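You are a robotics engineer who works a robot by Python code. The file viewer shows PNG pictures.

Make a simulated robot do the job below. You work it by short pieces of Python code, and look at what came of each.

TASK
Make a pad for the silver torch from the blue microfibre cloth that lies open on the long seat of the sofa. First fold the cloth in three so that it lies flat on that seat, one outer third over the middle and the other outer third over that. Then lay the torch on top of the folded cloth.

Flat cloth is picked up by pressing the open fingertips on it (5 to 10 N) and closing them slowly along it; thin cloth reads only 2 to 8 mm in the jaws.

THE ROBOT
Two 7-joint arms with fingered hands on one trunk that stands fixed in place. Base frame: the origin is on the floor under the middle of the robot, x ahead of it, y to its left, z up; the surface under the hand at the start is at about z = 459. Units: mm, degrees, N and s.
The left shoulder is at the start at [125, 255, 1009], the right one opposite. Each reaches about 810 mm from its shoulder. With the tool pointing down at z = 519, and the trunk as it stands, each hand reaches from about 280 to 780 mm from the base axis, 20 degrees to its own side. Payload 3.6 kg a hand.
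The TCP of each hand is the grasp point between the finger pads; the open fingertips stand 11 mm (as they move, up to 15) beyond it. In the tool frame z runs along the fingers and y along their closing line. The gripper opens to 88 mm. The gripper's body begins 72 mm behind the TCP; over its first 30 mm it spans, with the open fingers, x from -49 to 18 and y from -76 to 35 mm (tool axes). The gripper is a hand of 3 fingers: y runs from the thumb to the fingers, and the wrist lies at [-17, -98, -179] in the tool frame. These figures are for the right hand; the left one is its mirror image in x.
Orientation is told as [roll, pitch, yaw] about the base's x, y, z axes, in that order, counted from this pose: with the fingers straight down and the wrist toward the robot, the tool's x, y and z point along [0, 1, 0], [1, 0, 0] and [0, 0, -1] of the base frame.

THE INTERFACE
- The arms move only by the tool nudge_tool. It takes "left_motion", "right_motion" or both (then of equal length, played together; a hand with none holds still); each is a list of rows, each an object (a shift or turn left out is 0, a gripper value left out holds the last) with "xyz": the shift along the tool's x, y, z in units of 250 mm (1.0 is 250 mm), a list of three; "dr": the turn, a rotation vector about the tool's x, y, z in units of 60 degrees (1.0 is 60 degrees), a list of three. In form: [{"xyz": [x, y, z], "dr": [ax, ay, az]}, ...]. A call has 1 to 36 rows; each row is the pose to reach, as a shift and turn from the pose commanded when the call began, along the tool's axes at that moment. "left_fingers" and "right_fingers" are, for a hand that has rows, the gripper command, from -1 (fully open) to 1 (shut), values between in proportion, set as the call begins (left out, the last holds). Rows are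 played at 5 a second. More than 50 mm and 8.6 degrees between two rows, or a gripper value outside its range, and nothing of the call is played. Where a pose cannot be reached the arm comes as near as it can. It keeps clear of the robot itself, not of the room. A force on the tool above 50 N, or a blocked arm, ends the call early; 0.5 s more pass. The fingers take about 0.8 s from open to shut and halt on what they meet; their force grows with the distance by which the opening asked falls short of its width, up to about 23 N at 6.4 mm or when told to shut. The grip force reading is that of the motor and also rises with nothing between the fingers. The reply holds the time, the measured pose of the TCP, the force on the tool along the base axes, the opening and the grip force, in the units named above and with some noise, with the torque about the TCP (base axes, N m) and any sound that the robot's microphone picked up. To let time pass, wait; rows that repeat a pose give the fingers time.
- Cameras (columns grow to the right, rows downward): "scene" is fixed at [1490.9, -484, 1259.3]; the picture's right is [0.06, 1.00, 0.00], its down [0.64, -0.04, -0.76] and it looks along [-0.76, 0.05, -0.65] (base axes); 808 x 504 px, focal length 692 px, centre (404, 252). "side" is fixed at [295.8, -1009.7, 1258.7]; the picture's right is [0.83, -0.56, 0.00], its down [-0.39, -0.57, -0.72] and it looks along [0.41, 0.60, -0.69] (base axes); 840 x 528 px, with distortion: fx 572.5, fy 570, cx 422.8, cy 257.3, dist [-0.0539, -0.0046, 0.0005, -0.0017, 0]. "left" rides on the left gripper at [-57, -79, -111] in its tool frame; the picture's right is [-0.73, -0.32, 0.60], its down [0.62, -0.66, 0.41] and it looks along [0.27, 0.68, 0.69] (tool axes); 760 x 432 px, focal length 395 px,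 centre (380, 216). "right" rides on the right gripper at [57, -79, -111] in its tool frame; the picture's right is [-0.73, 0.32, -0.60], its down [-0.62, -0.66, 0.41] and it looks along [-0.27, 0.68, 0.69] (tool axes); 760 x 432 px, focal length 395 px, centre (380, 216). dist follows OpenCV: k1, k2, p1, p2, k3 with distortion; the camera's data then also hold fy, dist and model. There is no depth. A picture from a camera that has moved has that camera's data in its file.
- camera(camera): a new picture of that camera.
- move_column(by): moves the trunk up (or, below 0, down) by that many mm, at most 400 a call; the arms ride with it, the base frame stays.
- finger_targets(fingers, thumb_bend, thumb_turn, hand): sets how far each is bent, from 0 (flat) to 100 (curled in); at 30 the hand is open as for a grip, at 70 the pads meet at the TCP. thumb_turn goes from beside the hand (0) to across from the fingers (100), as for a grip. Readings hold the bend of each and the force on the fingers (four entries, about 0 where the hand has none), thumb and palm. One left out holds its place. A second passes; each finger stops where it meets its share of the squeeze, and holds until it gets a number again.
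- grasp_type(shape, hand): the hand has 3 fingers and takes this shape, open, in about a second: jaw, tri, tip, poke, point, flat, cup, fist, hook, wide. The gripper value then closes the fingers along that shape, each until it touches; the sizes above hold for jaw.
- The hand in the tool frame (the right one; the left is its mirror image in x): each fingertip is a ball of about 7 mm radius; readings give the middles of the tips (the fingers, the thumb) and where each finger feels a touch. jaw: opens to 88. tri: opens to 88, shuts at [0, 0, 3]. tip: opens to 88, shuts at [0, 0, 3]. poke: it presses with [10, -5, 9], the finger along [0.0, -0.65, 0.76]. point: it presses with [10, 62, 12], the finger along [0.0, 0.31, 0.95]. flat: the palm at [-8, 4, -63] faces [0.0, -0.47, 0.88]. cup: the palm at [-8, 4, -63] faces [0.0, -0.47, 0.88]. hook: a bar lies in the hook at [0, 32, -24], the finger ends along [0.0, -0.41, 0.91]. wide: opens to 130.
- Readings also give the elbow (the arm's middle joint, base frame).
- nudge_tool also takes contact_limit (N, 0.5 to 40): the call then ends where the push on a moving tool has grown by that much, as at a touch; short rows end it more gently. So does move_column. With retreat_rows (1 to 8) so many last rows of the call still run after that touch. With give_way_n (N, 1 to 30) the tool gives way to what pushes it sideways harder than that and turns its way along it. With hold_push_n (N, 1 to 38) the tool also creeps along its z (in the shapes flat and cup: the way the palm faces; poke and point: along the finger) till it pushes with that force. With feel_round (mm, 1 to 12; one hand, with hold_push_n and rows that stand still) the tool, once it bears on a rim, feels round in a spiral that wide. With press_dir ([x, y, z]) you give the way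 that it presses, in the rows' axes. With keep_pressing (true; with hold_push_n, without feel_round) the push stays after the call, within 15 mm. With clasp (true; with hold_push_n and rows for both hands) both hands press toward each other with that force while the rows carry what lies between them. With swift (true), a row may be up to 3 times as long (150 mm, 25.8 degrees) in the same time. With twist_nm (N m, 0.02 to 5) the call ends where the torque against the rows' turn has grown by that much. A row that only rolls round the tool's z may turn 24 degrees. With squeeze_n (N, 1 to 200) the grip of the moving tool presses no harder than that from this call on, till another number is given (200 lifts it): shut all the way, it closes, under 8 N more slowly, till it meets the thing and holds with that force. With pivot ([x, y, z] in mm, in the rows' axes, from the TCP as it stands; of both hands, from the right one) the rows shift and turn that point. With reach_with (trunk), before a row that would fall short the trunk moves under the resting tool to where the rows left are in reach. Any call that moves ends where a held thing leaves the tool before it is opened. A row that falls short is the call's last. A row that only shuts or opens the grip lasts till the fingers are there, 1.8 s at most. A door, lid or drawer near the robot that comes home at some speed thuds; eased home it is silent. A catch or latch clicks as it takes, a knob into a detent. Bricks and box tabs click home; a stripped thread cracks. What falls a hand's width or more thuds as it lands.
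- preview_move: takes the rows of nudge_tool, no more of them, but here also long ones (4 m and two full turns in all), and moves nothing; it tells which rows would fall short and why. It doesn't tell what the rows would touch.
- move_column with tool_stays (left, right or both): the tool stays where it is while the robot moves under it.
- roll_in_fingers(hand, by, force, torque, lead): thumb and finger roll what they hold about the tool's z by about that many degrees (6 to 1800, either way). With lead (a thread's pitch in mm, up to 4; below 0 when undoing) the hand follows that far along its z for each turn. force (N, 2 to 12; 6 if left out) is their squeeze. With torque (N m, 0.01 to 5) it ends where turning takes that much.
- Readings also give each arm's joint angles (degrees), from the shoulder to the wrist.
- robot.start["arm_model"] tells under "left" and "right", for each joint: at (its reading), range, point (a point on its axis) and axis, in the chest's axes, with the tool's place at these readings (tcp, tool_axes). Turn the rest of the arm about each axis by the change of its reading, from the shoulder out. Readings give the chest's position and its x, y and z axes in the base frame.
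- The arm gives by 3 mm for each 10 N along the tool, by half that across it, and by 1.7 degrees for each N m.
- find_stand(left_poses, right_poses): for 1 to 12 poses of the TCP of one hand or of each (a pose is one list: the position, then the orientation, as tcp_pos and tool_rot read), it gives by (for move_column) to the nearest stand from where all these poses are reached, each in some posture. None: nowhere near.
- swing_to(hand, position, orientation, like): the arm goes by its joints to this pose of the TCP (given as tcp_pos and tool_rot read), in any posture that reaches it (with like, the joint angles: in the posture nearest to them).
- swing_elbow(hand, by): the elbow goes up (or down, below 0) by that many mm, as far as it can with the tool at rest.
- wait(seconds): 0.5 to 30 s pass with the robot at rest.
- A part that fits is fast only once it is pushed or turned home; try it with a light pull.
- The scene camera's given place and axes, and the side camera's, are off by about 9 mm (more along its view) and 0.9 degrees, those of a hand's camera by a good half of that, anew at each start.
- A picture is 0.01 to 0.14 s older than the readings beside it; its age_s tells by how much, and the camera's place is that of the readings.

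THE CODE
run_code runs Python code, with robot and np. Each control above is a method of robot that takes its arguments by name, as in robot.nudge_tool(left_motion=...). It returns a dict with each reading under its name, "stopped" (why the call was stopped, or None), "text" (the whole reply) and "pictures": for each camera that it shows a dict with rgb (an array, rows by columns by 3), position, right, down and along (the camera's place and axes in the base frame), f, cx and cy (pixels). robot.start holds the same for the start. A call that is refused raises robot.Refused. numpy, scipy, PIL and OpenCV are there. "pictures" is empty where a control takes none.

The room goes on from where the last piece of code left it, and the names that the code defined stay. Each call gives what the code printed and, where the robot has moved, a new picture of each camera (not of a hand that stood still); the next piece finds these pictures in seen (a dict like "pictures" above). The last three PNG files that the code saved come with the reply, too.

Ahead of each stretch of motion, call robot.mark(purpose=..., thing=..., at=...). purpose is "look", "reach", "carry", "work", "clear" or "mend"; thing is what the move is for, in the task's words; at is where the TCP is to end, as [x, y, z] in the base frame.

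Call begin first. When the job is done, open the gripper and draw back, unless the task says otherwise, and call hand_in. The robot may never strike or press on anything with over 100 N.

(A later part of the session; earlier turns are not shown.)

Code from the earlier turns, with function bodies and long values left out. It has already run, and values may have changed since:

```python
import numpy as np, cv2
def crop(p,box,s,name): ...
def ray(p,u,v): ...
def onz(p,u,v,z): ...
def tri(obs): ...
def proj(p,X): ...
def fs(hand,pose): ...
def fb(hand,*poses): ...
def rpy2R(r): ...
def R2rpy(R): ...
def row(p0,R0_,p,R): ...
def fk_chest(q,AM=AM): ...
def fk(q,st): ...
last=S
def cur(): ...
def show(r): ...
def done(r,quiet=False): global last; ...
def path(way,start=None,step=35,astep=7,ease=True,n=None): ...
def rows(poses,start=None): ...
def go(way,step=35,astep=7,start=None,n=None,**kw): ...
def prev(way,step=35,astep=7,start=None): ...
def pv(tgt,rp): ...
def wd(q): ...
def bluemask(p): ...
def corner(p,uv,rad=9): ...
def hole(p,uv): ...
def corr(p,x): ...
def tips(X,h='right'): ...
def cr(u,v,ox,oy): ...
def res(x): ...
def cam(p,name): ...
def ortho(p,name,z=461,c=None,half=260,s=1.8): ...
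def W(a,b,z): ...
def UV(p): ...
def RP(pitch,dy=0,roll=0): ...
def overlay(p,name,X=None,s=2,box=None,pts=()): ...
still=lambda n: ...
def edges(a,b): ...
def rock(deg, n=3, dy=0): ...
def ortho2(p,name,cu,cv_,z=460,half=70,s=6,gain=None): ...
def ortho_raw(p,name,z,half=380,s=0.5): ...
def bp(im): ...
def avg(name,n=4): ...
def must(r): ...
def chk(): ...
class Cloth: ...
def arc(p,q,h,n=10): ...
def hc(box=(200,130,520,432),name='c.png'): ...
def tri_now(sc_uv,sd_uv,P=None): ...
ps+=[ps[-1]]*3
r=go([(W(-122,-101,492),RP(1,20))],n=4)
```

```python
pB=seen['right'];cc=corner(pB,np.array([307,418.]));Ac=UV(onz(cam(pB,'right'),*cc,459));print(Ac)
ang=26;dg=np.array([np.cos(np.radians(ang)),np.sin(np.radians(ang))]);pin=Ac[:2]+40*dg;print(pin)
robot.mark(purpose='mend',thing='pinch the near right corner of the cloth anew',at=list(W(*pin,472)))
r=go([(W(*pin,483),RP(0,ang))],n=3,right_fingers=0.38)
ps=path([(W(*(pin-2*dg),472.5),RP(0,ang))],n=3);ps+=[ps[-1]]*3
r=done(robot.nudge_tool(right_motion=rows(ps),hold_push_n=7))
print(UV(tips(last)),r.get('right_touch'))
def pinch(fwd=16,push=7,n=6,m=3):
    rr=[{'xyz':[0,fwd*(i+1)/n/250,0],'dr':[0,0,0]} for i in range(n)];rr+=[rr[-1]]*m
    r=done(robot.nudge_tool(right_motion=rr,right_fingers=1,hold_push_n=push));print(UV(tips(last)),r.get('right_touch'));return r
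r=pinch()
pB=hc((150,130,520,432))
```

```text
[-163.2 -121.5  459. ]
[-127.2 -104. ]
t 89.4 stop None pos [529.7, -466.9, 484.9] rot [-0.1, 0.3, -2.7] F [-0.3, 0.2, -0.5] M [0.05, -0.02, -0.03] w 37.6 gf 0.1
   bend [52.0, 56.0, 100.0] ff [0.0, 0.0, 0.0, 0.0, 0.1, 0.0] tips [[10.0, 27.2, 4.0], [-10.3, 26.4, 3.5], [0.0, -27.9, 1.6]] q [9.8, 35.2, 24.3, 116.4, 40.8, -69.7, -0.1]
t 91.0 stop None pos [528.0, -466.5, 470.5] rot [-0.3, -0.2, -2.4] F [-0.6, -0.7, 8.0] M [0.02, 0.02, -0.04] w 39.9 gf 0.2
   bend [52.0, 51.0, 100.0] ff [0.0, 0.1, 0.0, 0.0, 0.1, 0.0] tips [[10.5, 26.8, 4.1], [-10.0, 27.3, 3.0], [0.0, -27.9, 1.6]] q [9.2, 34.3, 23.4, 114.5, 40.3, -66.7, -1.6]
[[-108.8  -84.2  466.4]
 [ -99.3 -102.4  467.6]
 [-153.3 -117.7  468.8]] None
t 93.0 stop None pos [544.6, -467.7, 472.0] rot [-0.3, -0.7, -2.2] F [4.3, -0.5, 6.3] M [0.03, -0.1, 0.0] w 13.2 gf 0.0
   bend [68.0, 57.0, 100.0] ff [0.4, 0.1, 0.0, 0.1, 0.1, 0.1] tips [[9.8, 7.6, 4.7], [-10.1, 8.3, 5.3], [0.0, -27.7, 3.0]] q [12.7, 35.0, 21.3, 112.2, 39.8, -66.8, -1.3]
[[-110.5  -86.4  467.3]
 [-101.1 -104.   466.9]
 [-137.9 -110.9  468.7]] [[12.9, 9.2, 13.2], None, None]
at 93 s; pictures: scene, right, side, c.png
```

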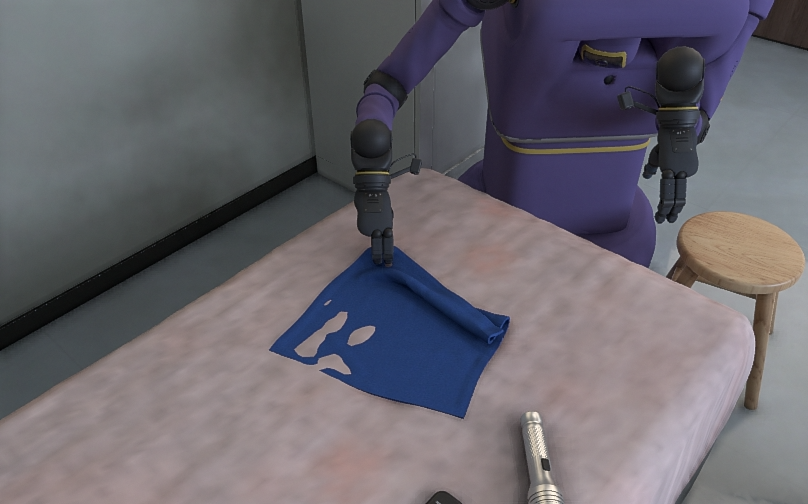

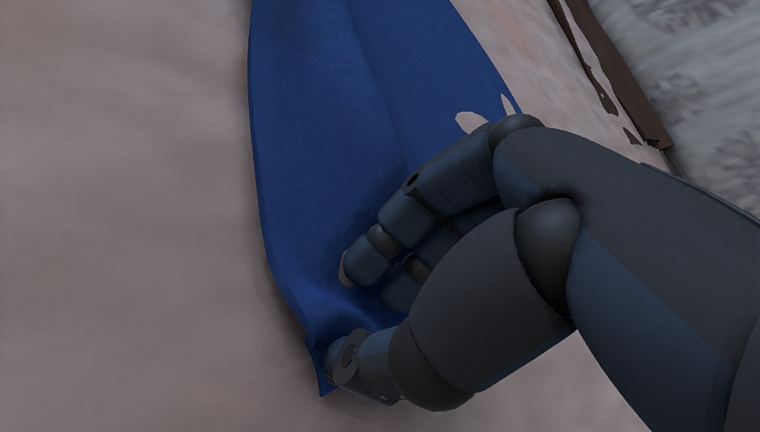

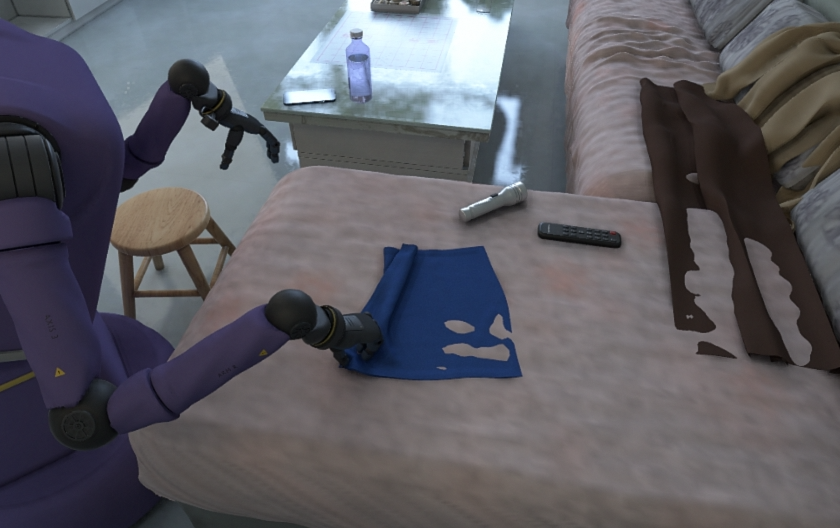

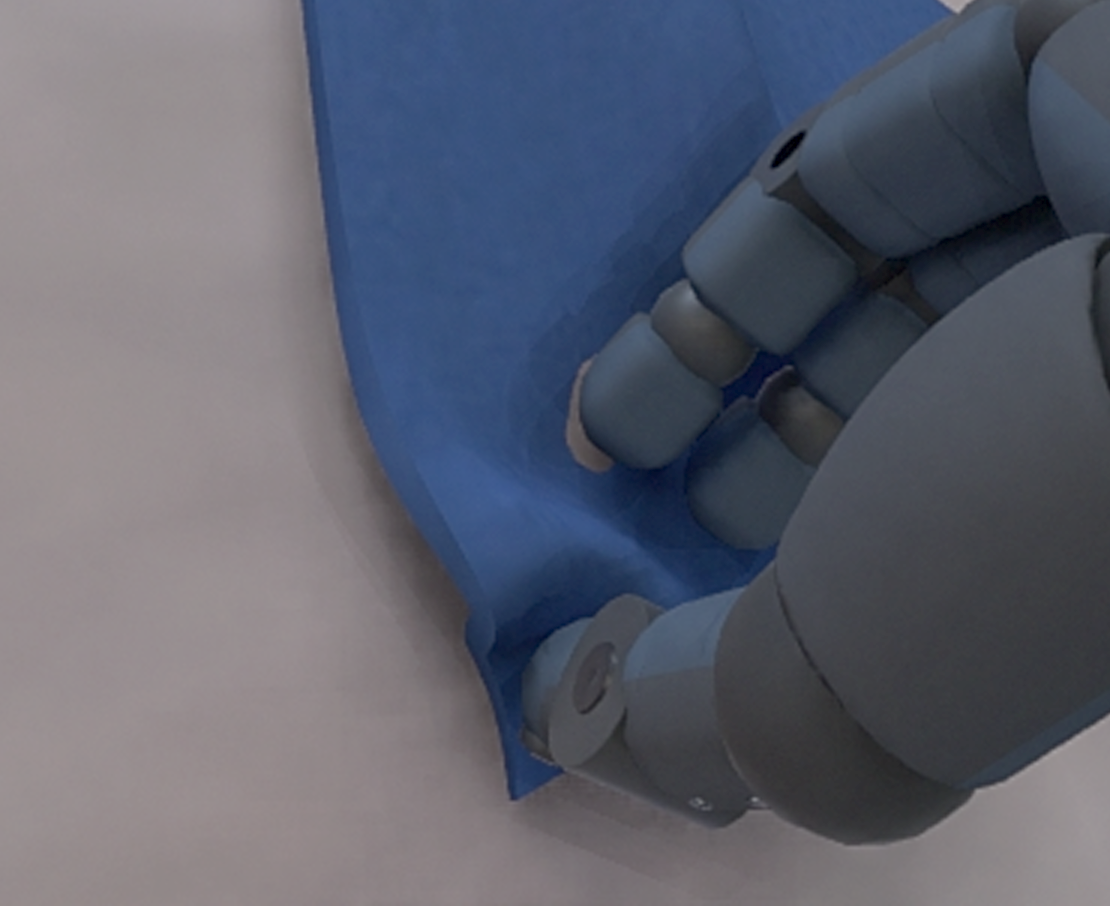

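```python
r=done(robot.nudge_tool(right_motion=still(5),right_fingers=1,hold_push_n=5))
print(UV(tips(last)),r.get('right_touch'))
pB=hc((150,130,520,432))
```

```text
t 94.5 stop None pos [544.9, -466.8, 471.4] rot [-0.2, -0.3, -2.4] F [2.6, -0.2, 6.9] M [-0.01, 0.0, 0.0] w 0.0 gf 22.9
   bend [73.0, 62.0, 100.0] ff [0.0, 0.0, 0.0, 0.0, 0.0, 0.0] tips [[9.2, -0.3, 3.0], [-9.9, 0.7, 3.1], [1.1, -13.5, 1.7]] q [12.6, 35.0, 21.2, 112.1, 39.7, -66.9, -1.3]
[[-117.5  -89.5  468.4]
 [-108.2 -106.2  468.3]
 [-125.8 -102.6  469.6]] None
at 95 s; pictures: scene, right, side, c.png
```

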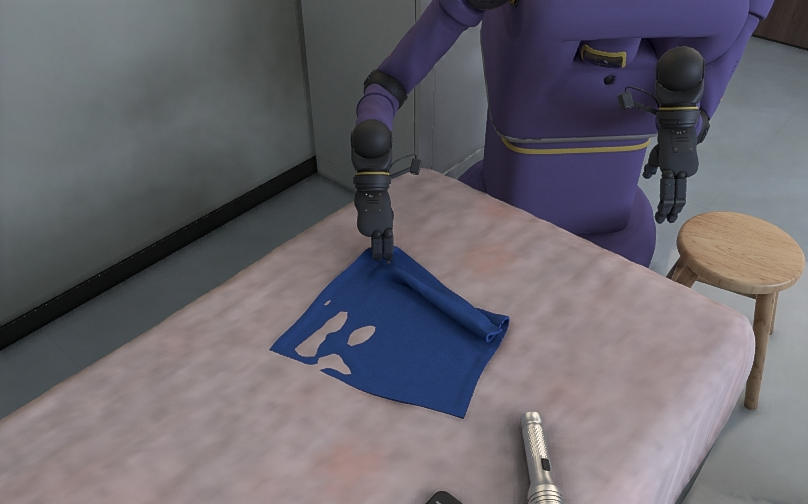

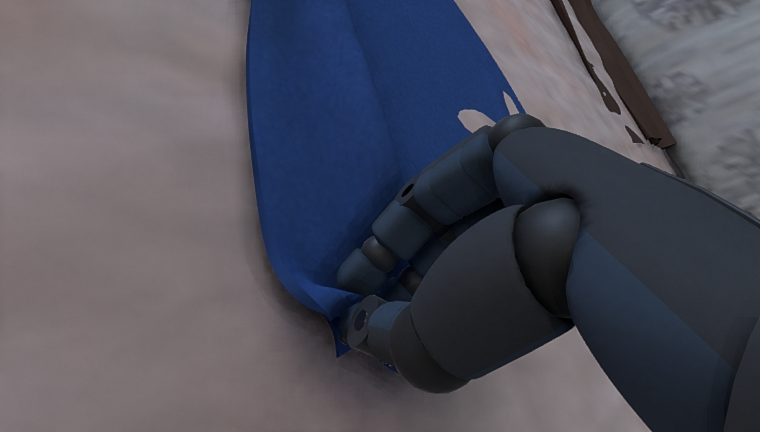

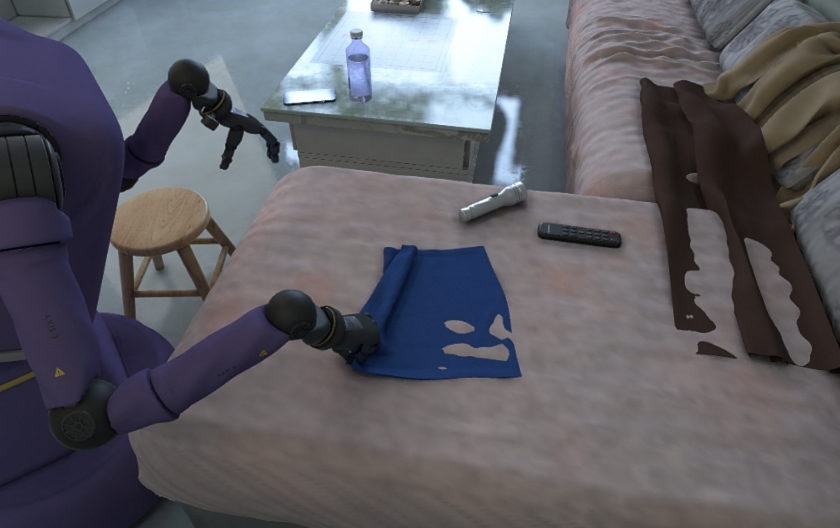

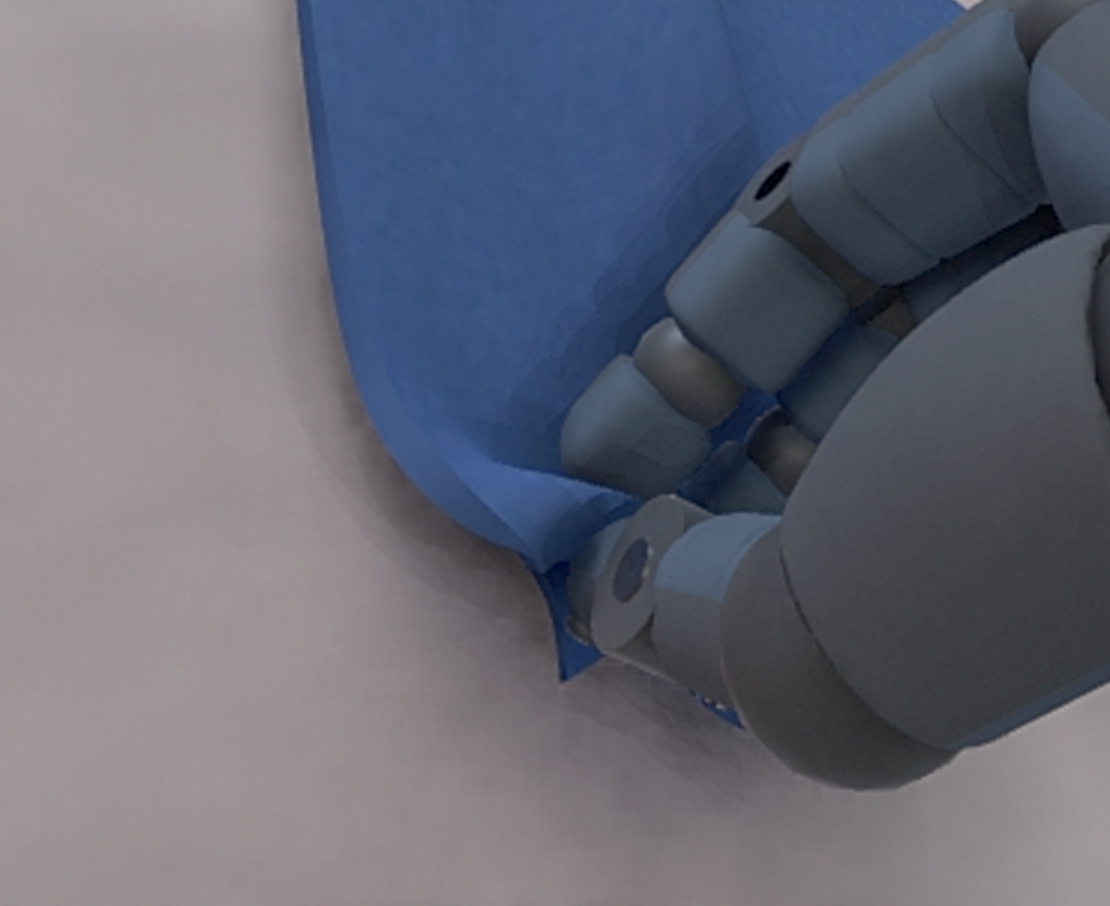

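```python
robot.mark(purpose='work',thing='fold the near third of the cloth: right corner',at=list(W(13,-128,482)))
way=[(W(-110,-99,497),RP(2,20)),(W(-88,-106,524),RP(6,5)),(W(-52,-116,534),RP(12,-18)),(W(-15,-123,520),RP(17,-38))]
prev(way+[(W(13,-128,484),RP(18,-45)),(W(45,-160,484),RP(5,-45))])
r=go(way,step=14,astep=5.5)
chk();pB=hc((100,60,560,432))
```

```text
every row is in reach
right fingertips at the last pose, as now bent (base frame): [[661.0, -593.0, 477.0], [642.0, -599.0, 477.0], [649.0, -583.0, 479.0]]
t 97.9 stop None pos [618.4, -534.2, 515.4] rot [-0.6, 17.1, -66.7] F [0.9, -0.1, 0.4] M [-0.01, -0.01, 0.02] w 0.0 gf 22.8
   bend [73.0, 63.0, 100.0] ff [0.0, 0.0, 0.0, 0.1, 0.0, 0.1] tips [[10.3, -1.2, 3.5], [-10.5, -1.1, 2.8], [-0.8, -15.5, 2.2]] q [49.8, 33.3, 11.5, 87.2, 11.3, -102.8, 48.8]
at 98 s; pictures: scene, right, side, a.png, b.png, c.png
```

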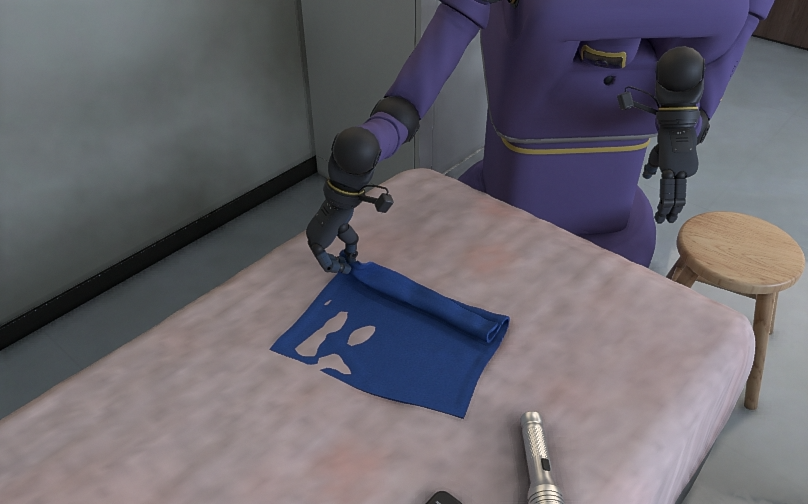

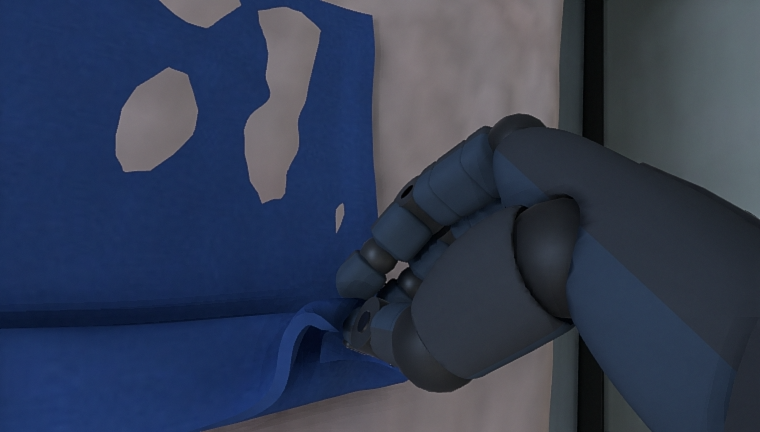

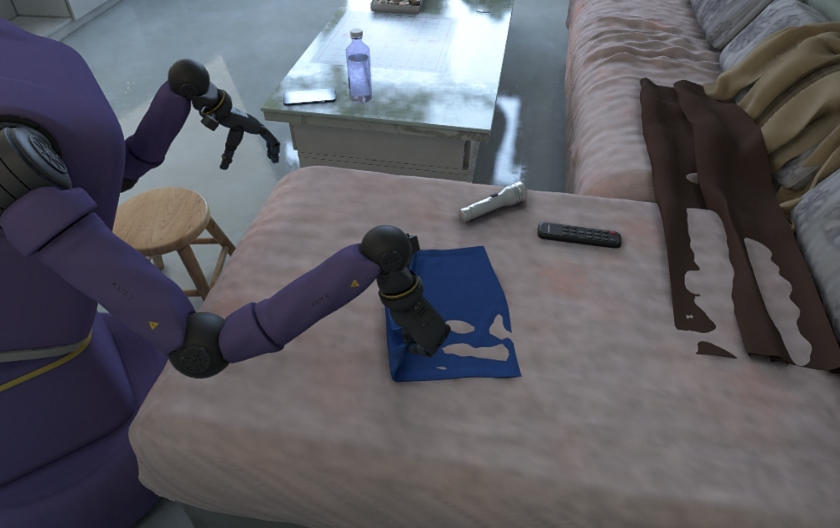

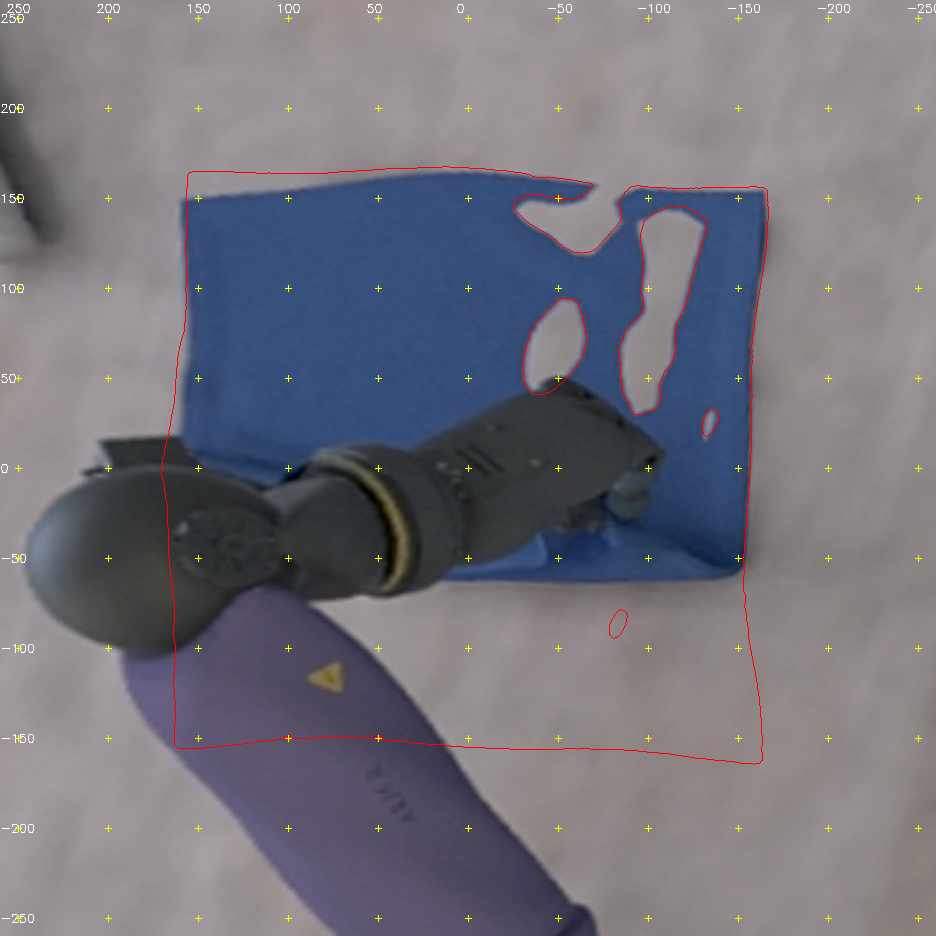

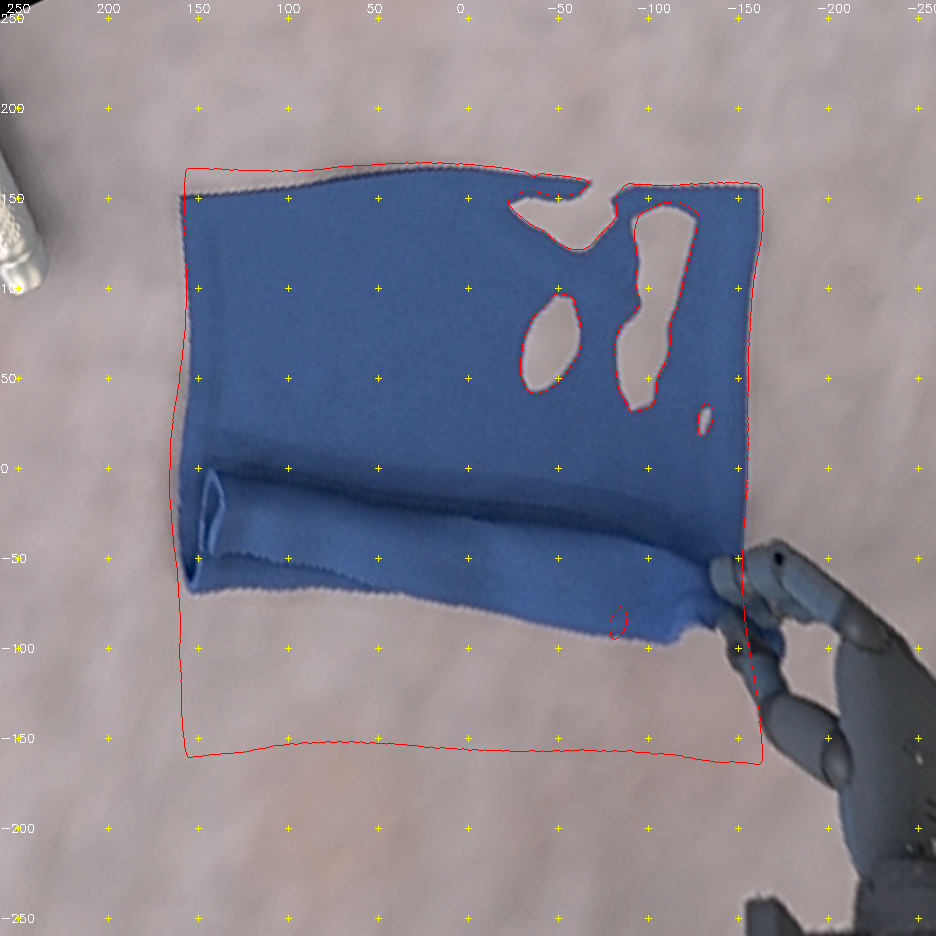

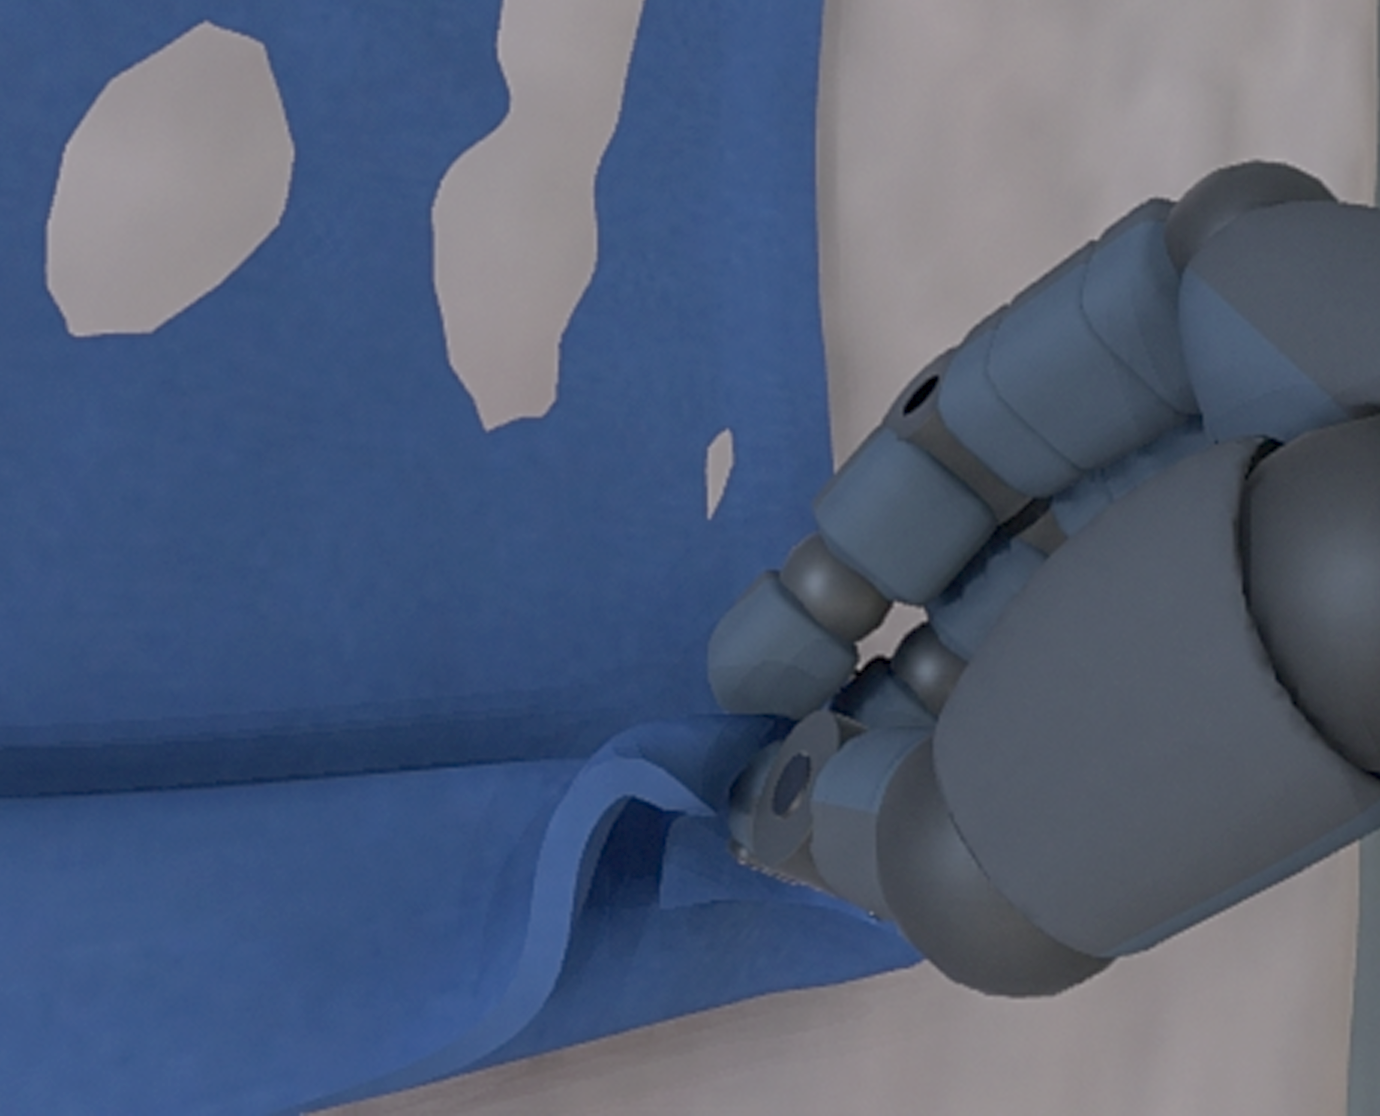

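```python
way=[(W(4,-128,503),RP(18,-48)),(W(18,-133,487),RP(16,-55))]
r=go(way,step=11,astep=5)
pB=hc((0,60,560,432),'a.png')
overlay(robot.camera(camera='scene')['pictures']['scene'],'scene',s=4,box=(260,210,530,430)).save('b.png')
```

```text
t 100.0 stop None pos [643.1, -562.2, 486.7] rot [0.2, 16.1, -83.5] F [0.1, -0.2, 0.1] M [-0.01, 0.0, 0.01] w 0.0 gf 22.7
   bend [73.0, 63.0, 100.0] ff [0.1, 0.1, 0.1, 0.0, 0.0, 0.0] tips [[10.3, -1.2, 3.5], [-10.5, -1.1, 2.8], [-0.8, -15.5, 2.2]] q [56.8, 30.8, 10.4, 72.5, 2.9, -97.5, 61.0]
at 100 s; pictures: scene, right, side, a.png, b.png
```

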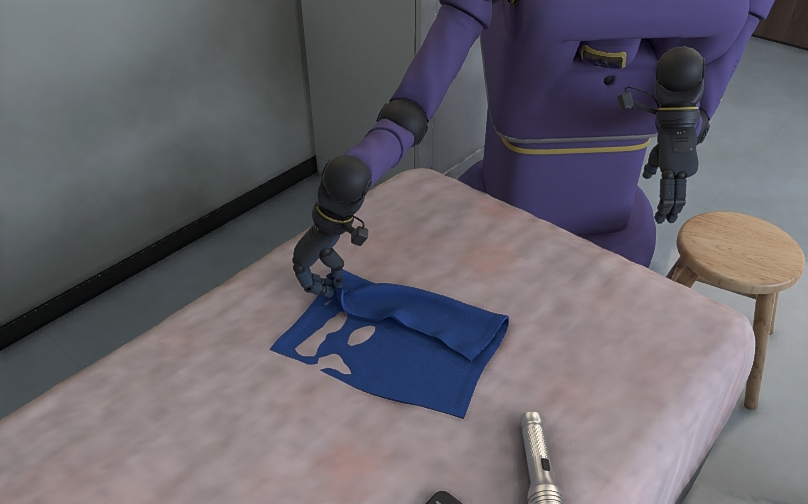

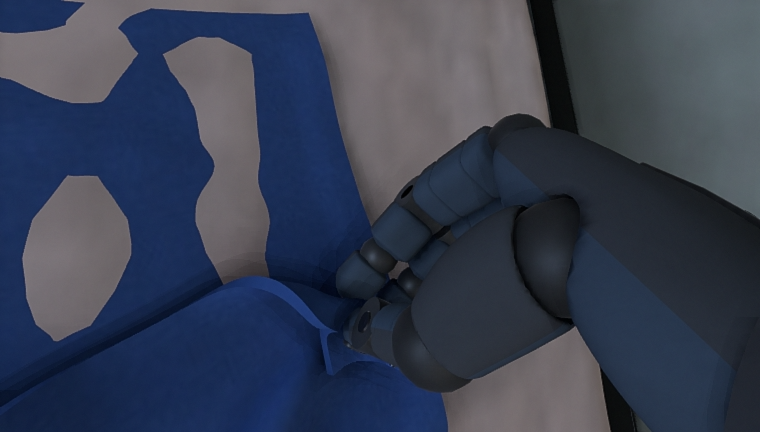

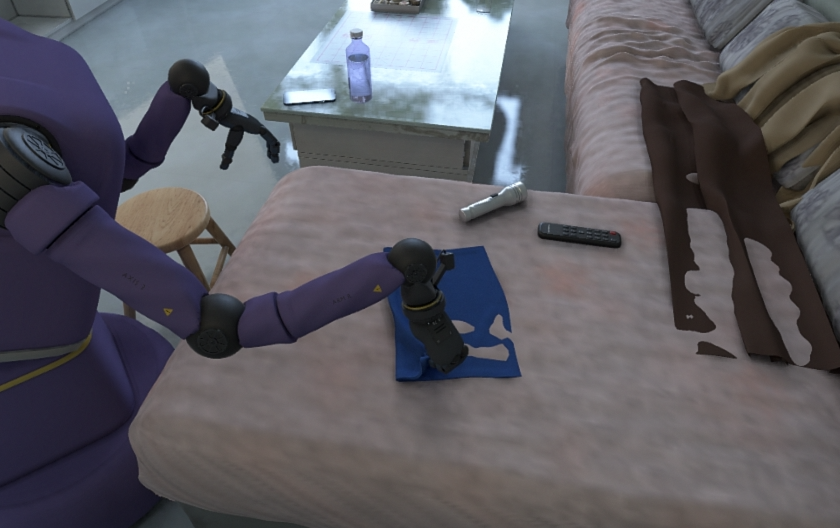

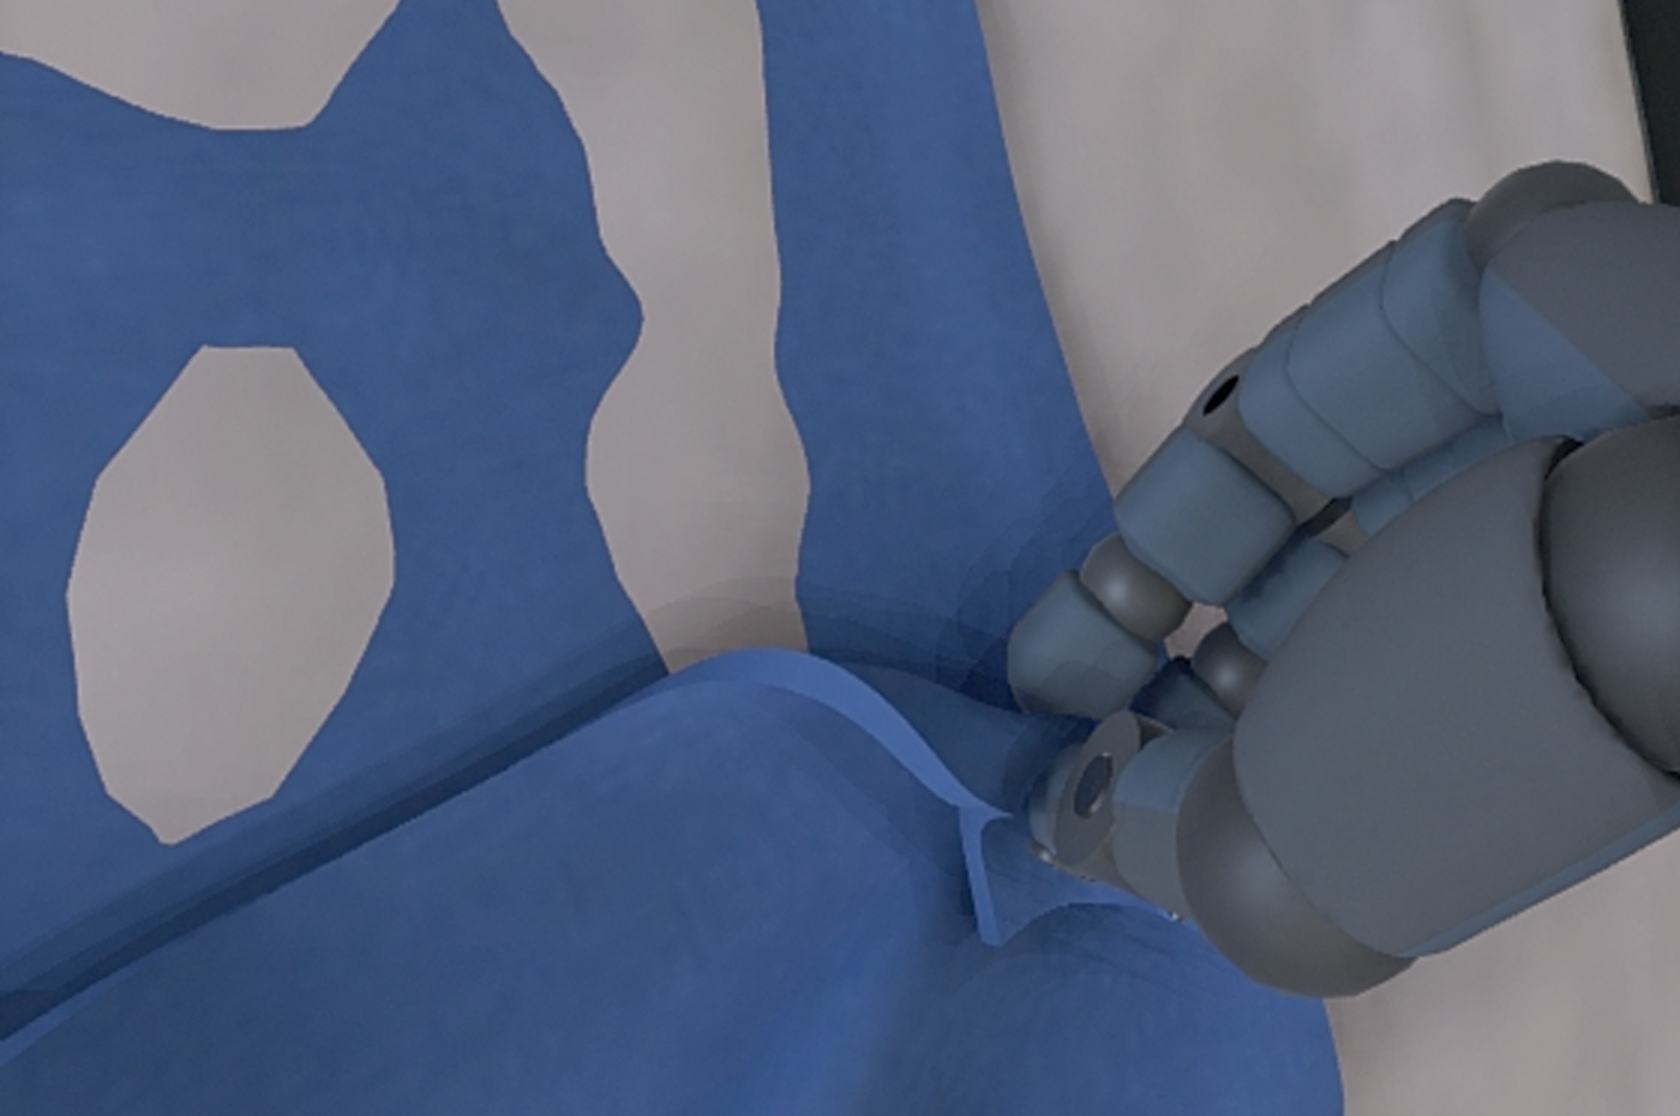

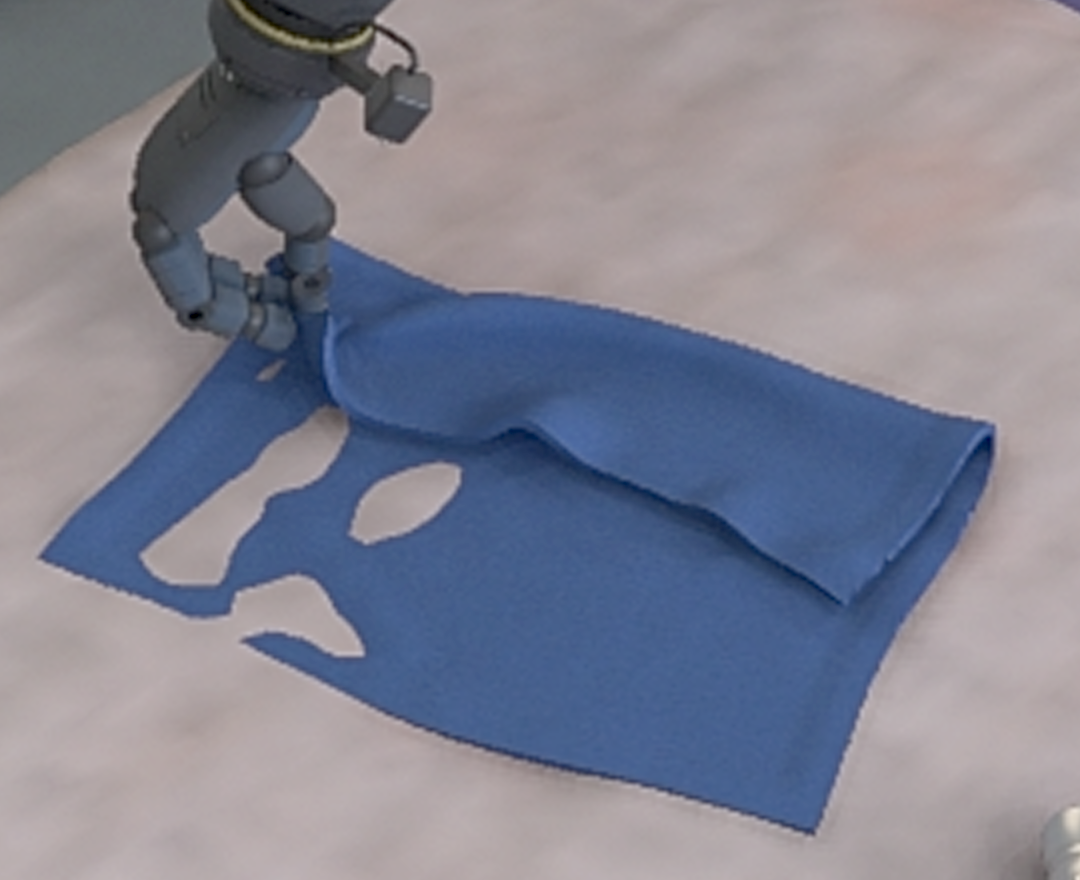

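```python
chk()
print(tri_now((260+848/4,210+603/4),(419,251)) )
overlay(seen['side'],'side',s=5,box=(370,230,540,395)).save('c.png')
```

```text
(array([ 26.8, 140. , 458.3]), [16.1, 16.1])
at 100 s; pictures: a.png, b.png, c.png
```

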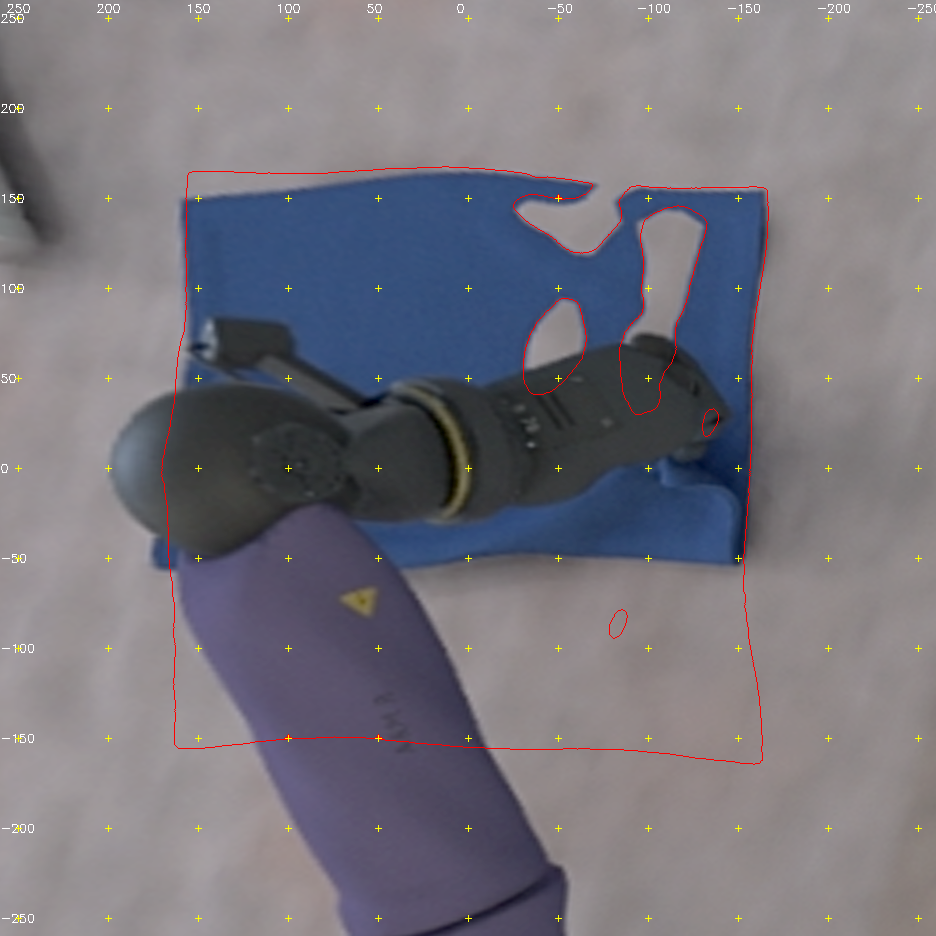

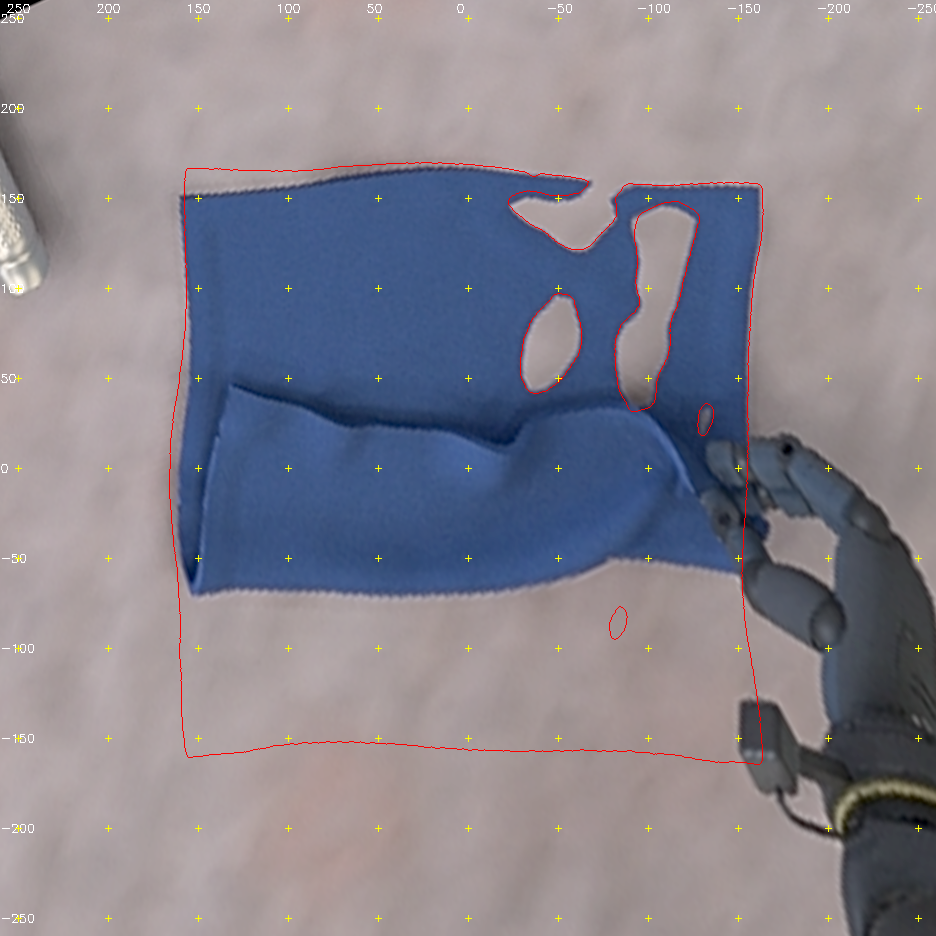

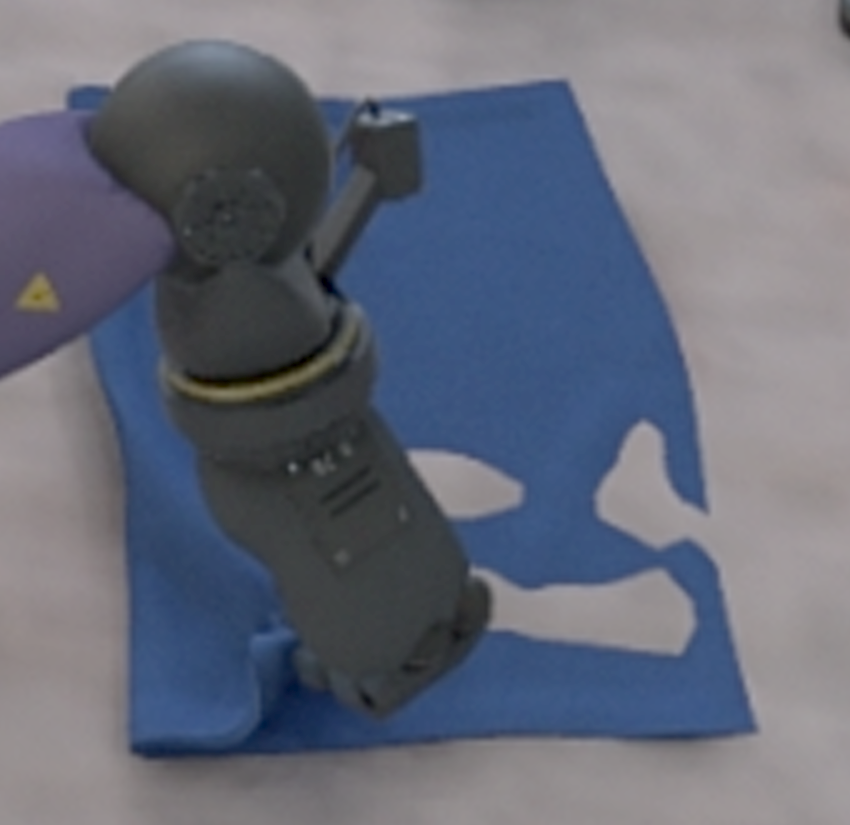

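```python
robot.mark(purpose='clear',thing='folded near third of the cloth',at=list(W(70,-140,535)))
p,R=cur()
ps=[(W(16,-133,487),RP(14,-53)),(W(15,-133,487),RP(12,-51))]
ps+=path([(W(24,-141,503),RP(6,-48)),(W(70,-140,535),RP(0,-45))],start=ps[-1],step=18,astep=4)
r=done(robot.nudge_tool(right_motion=rows(ps),right_fingers=0.35))
chk();overlay(robot.camera(camera='scene')['pictures']['scene'],'scene',s=4,box=(260,210,530,430)).save('c.png')
```

```text
t 102.8 stop None pos [684.2, -591.6, 535.4] rot [0.2, -0.1, -73.4] F [0.3, -0.5, 0.2] M [-0.01, -0.03, -0.02] w 41.2 gf 0.0
   bend [51.0, 52.0, 100.0] ff [0.1, 0.0, 0.0, 0.0, 0.0, 0.1] tips [[9.9, 27.7, 4.0], [-10.2, 28.5, 5.4], [0.2, -29.0, 3.5]] q [61.1, 33.7, 2.4, 72.6, -3.9, -89.0, 56.2]
at 103 s; pictures: scene, right, side, a.png, b.png, c.png
```

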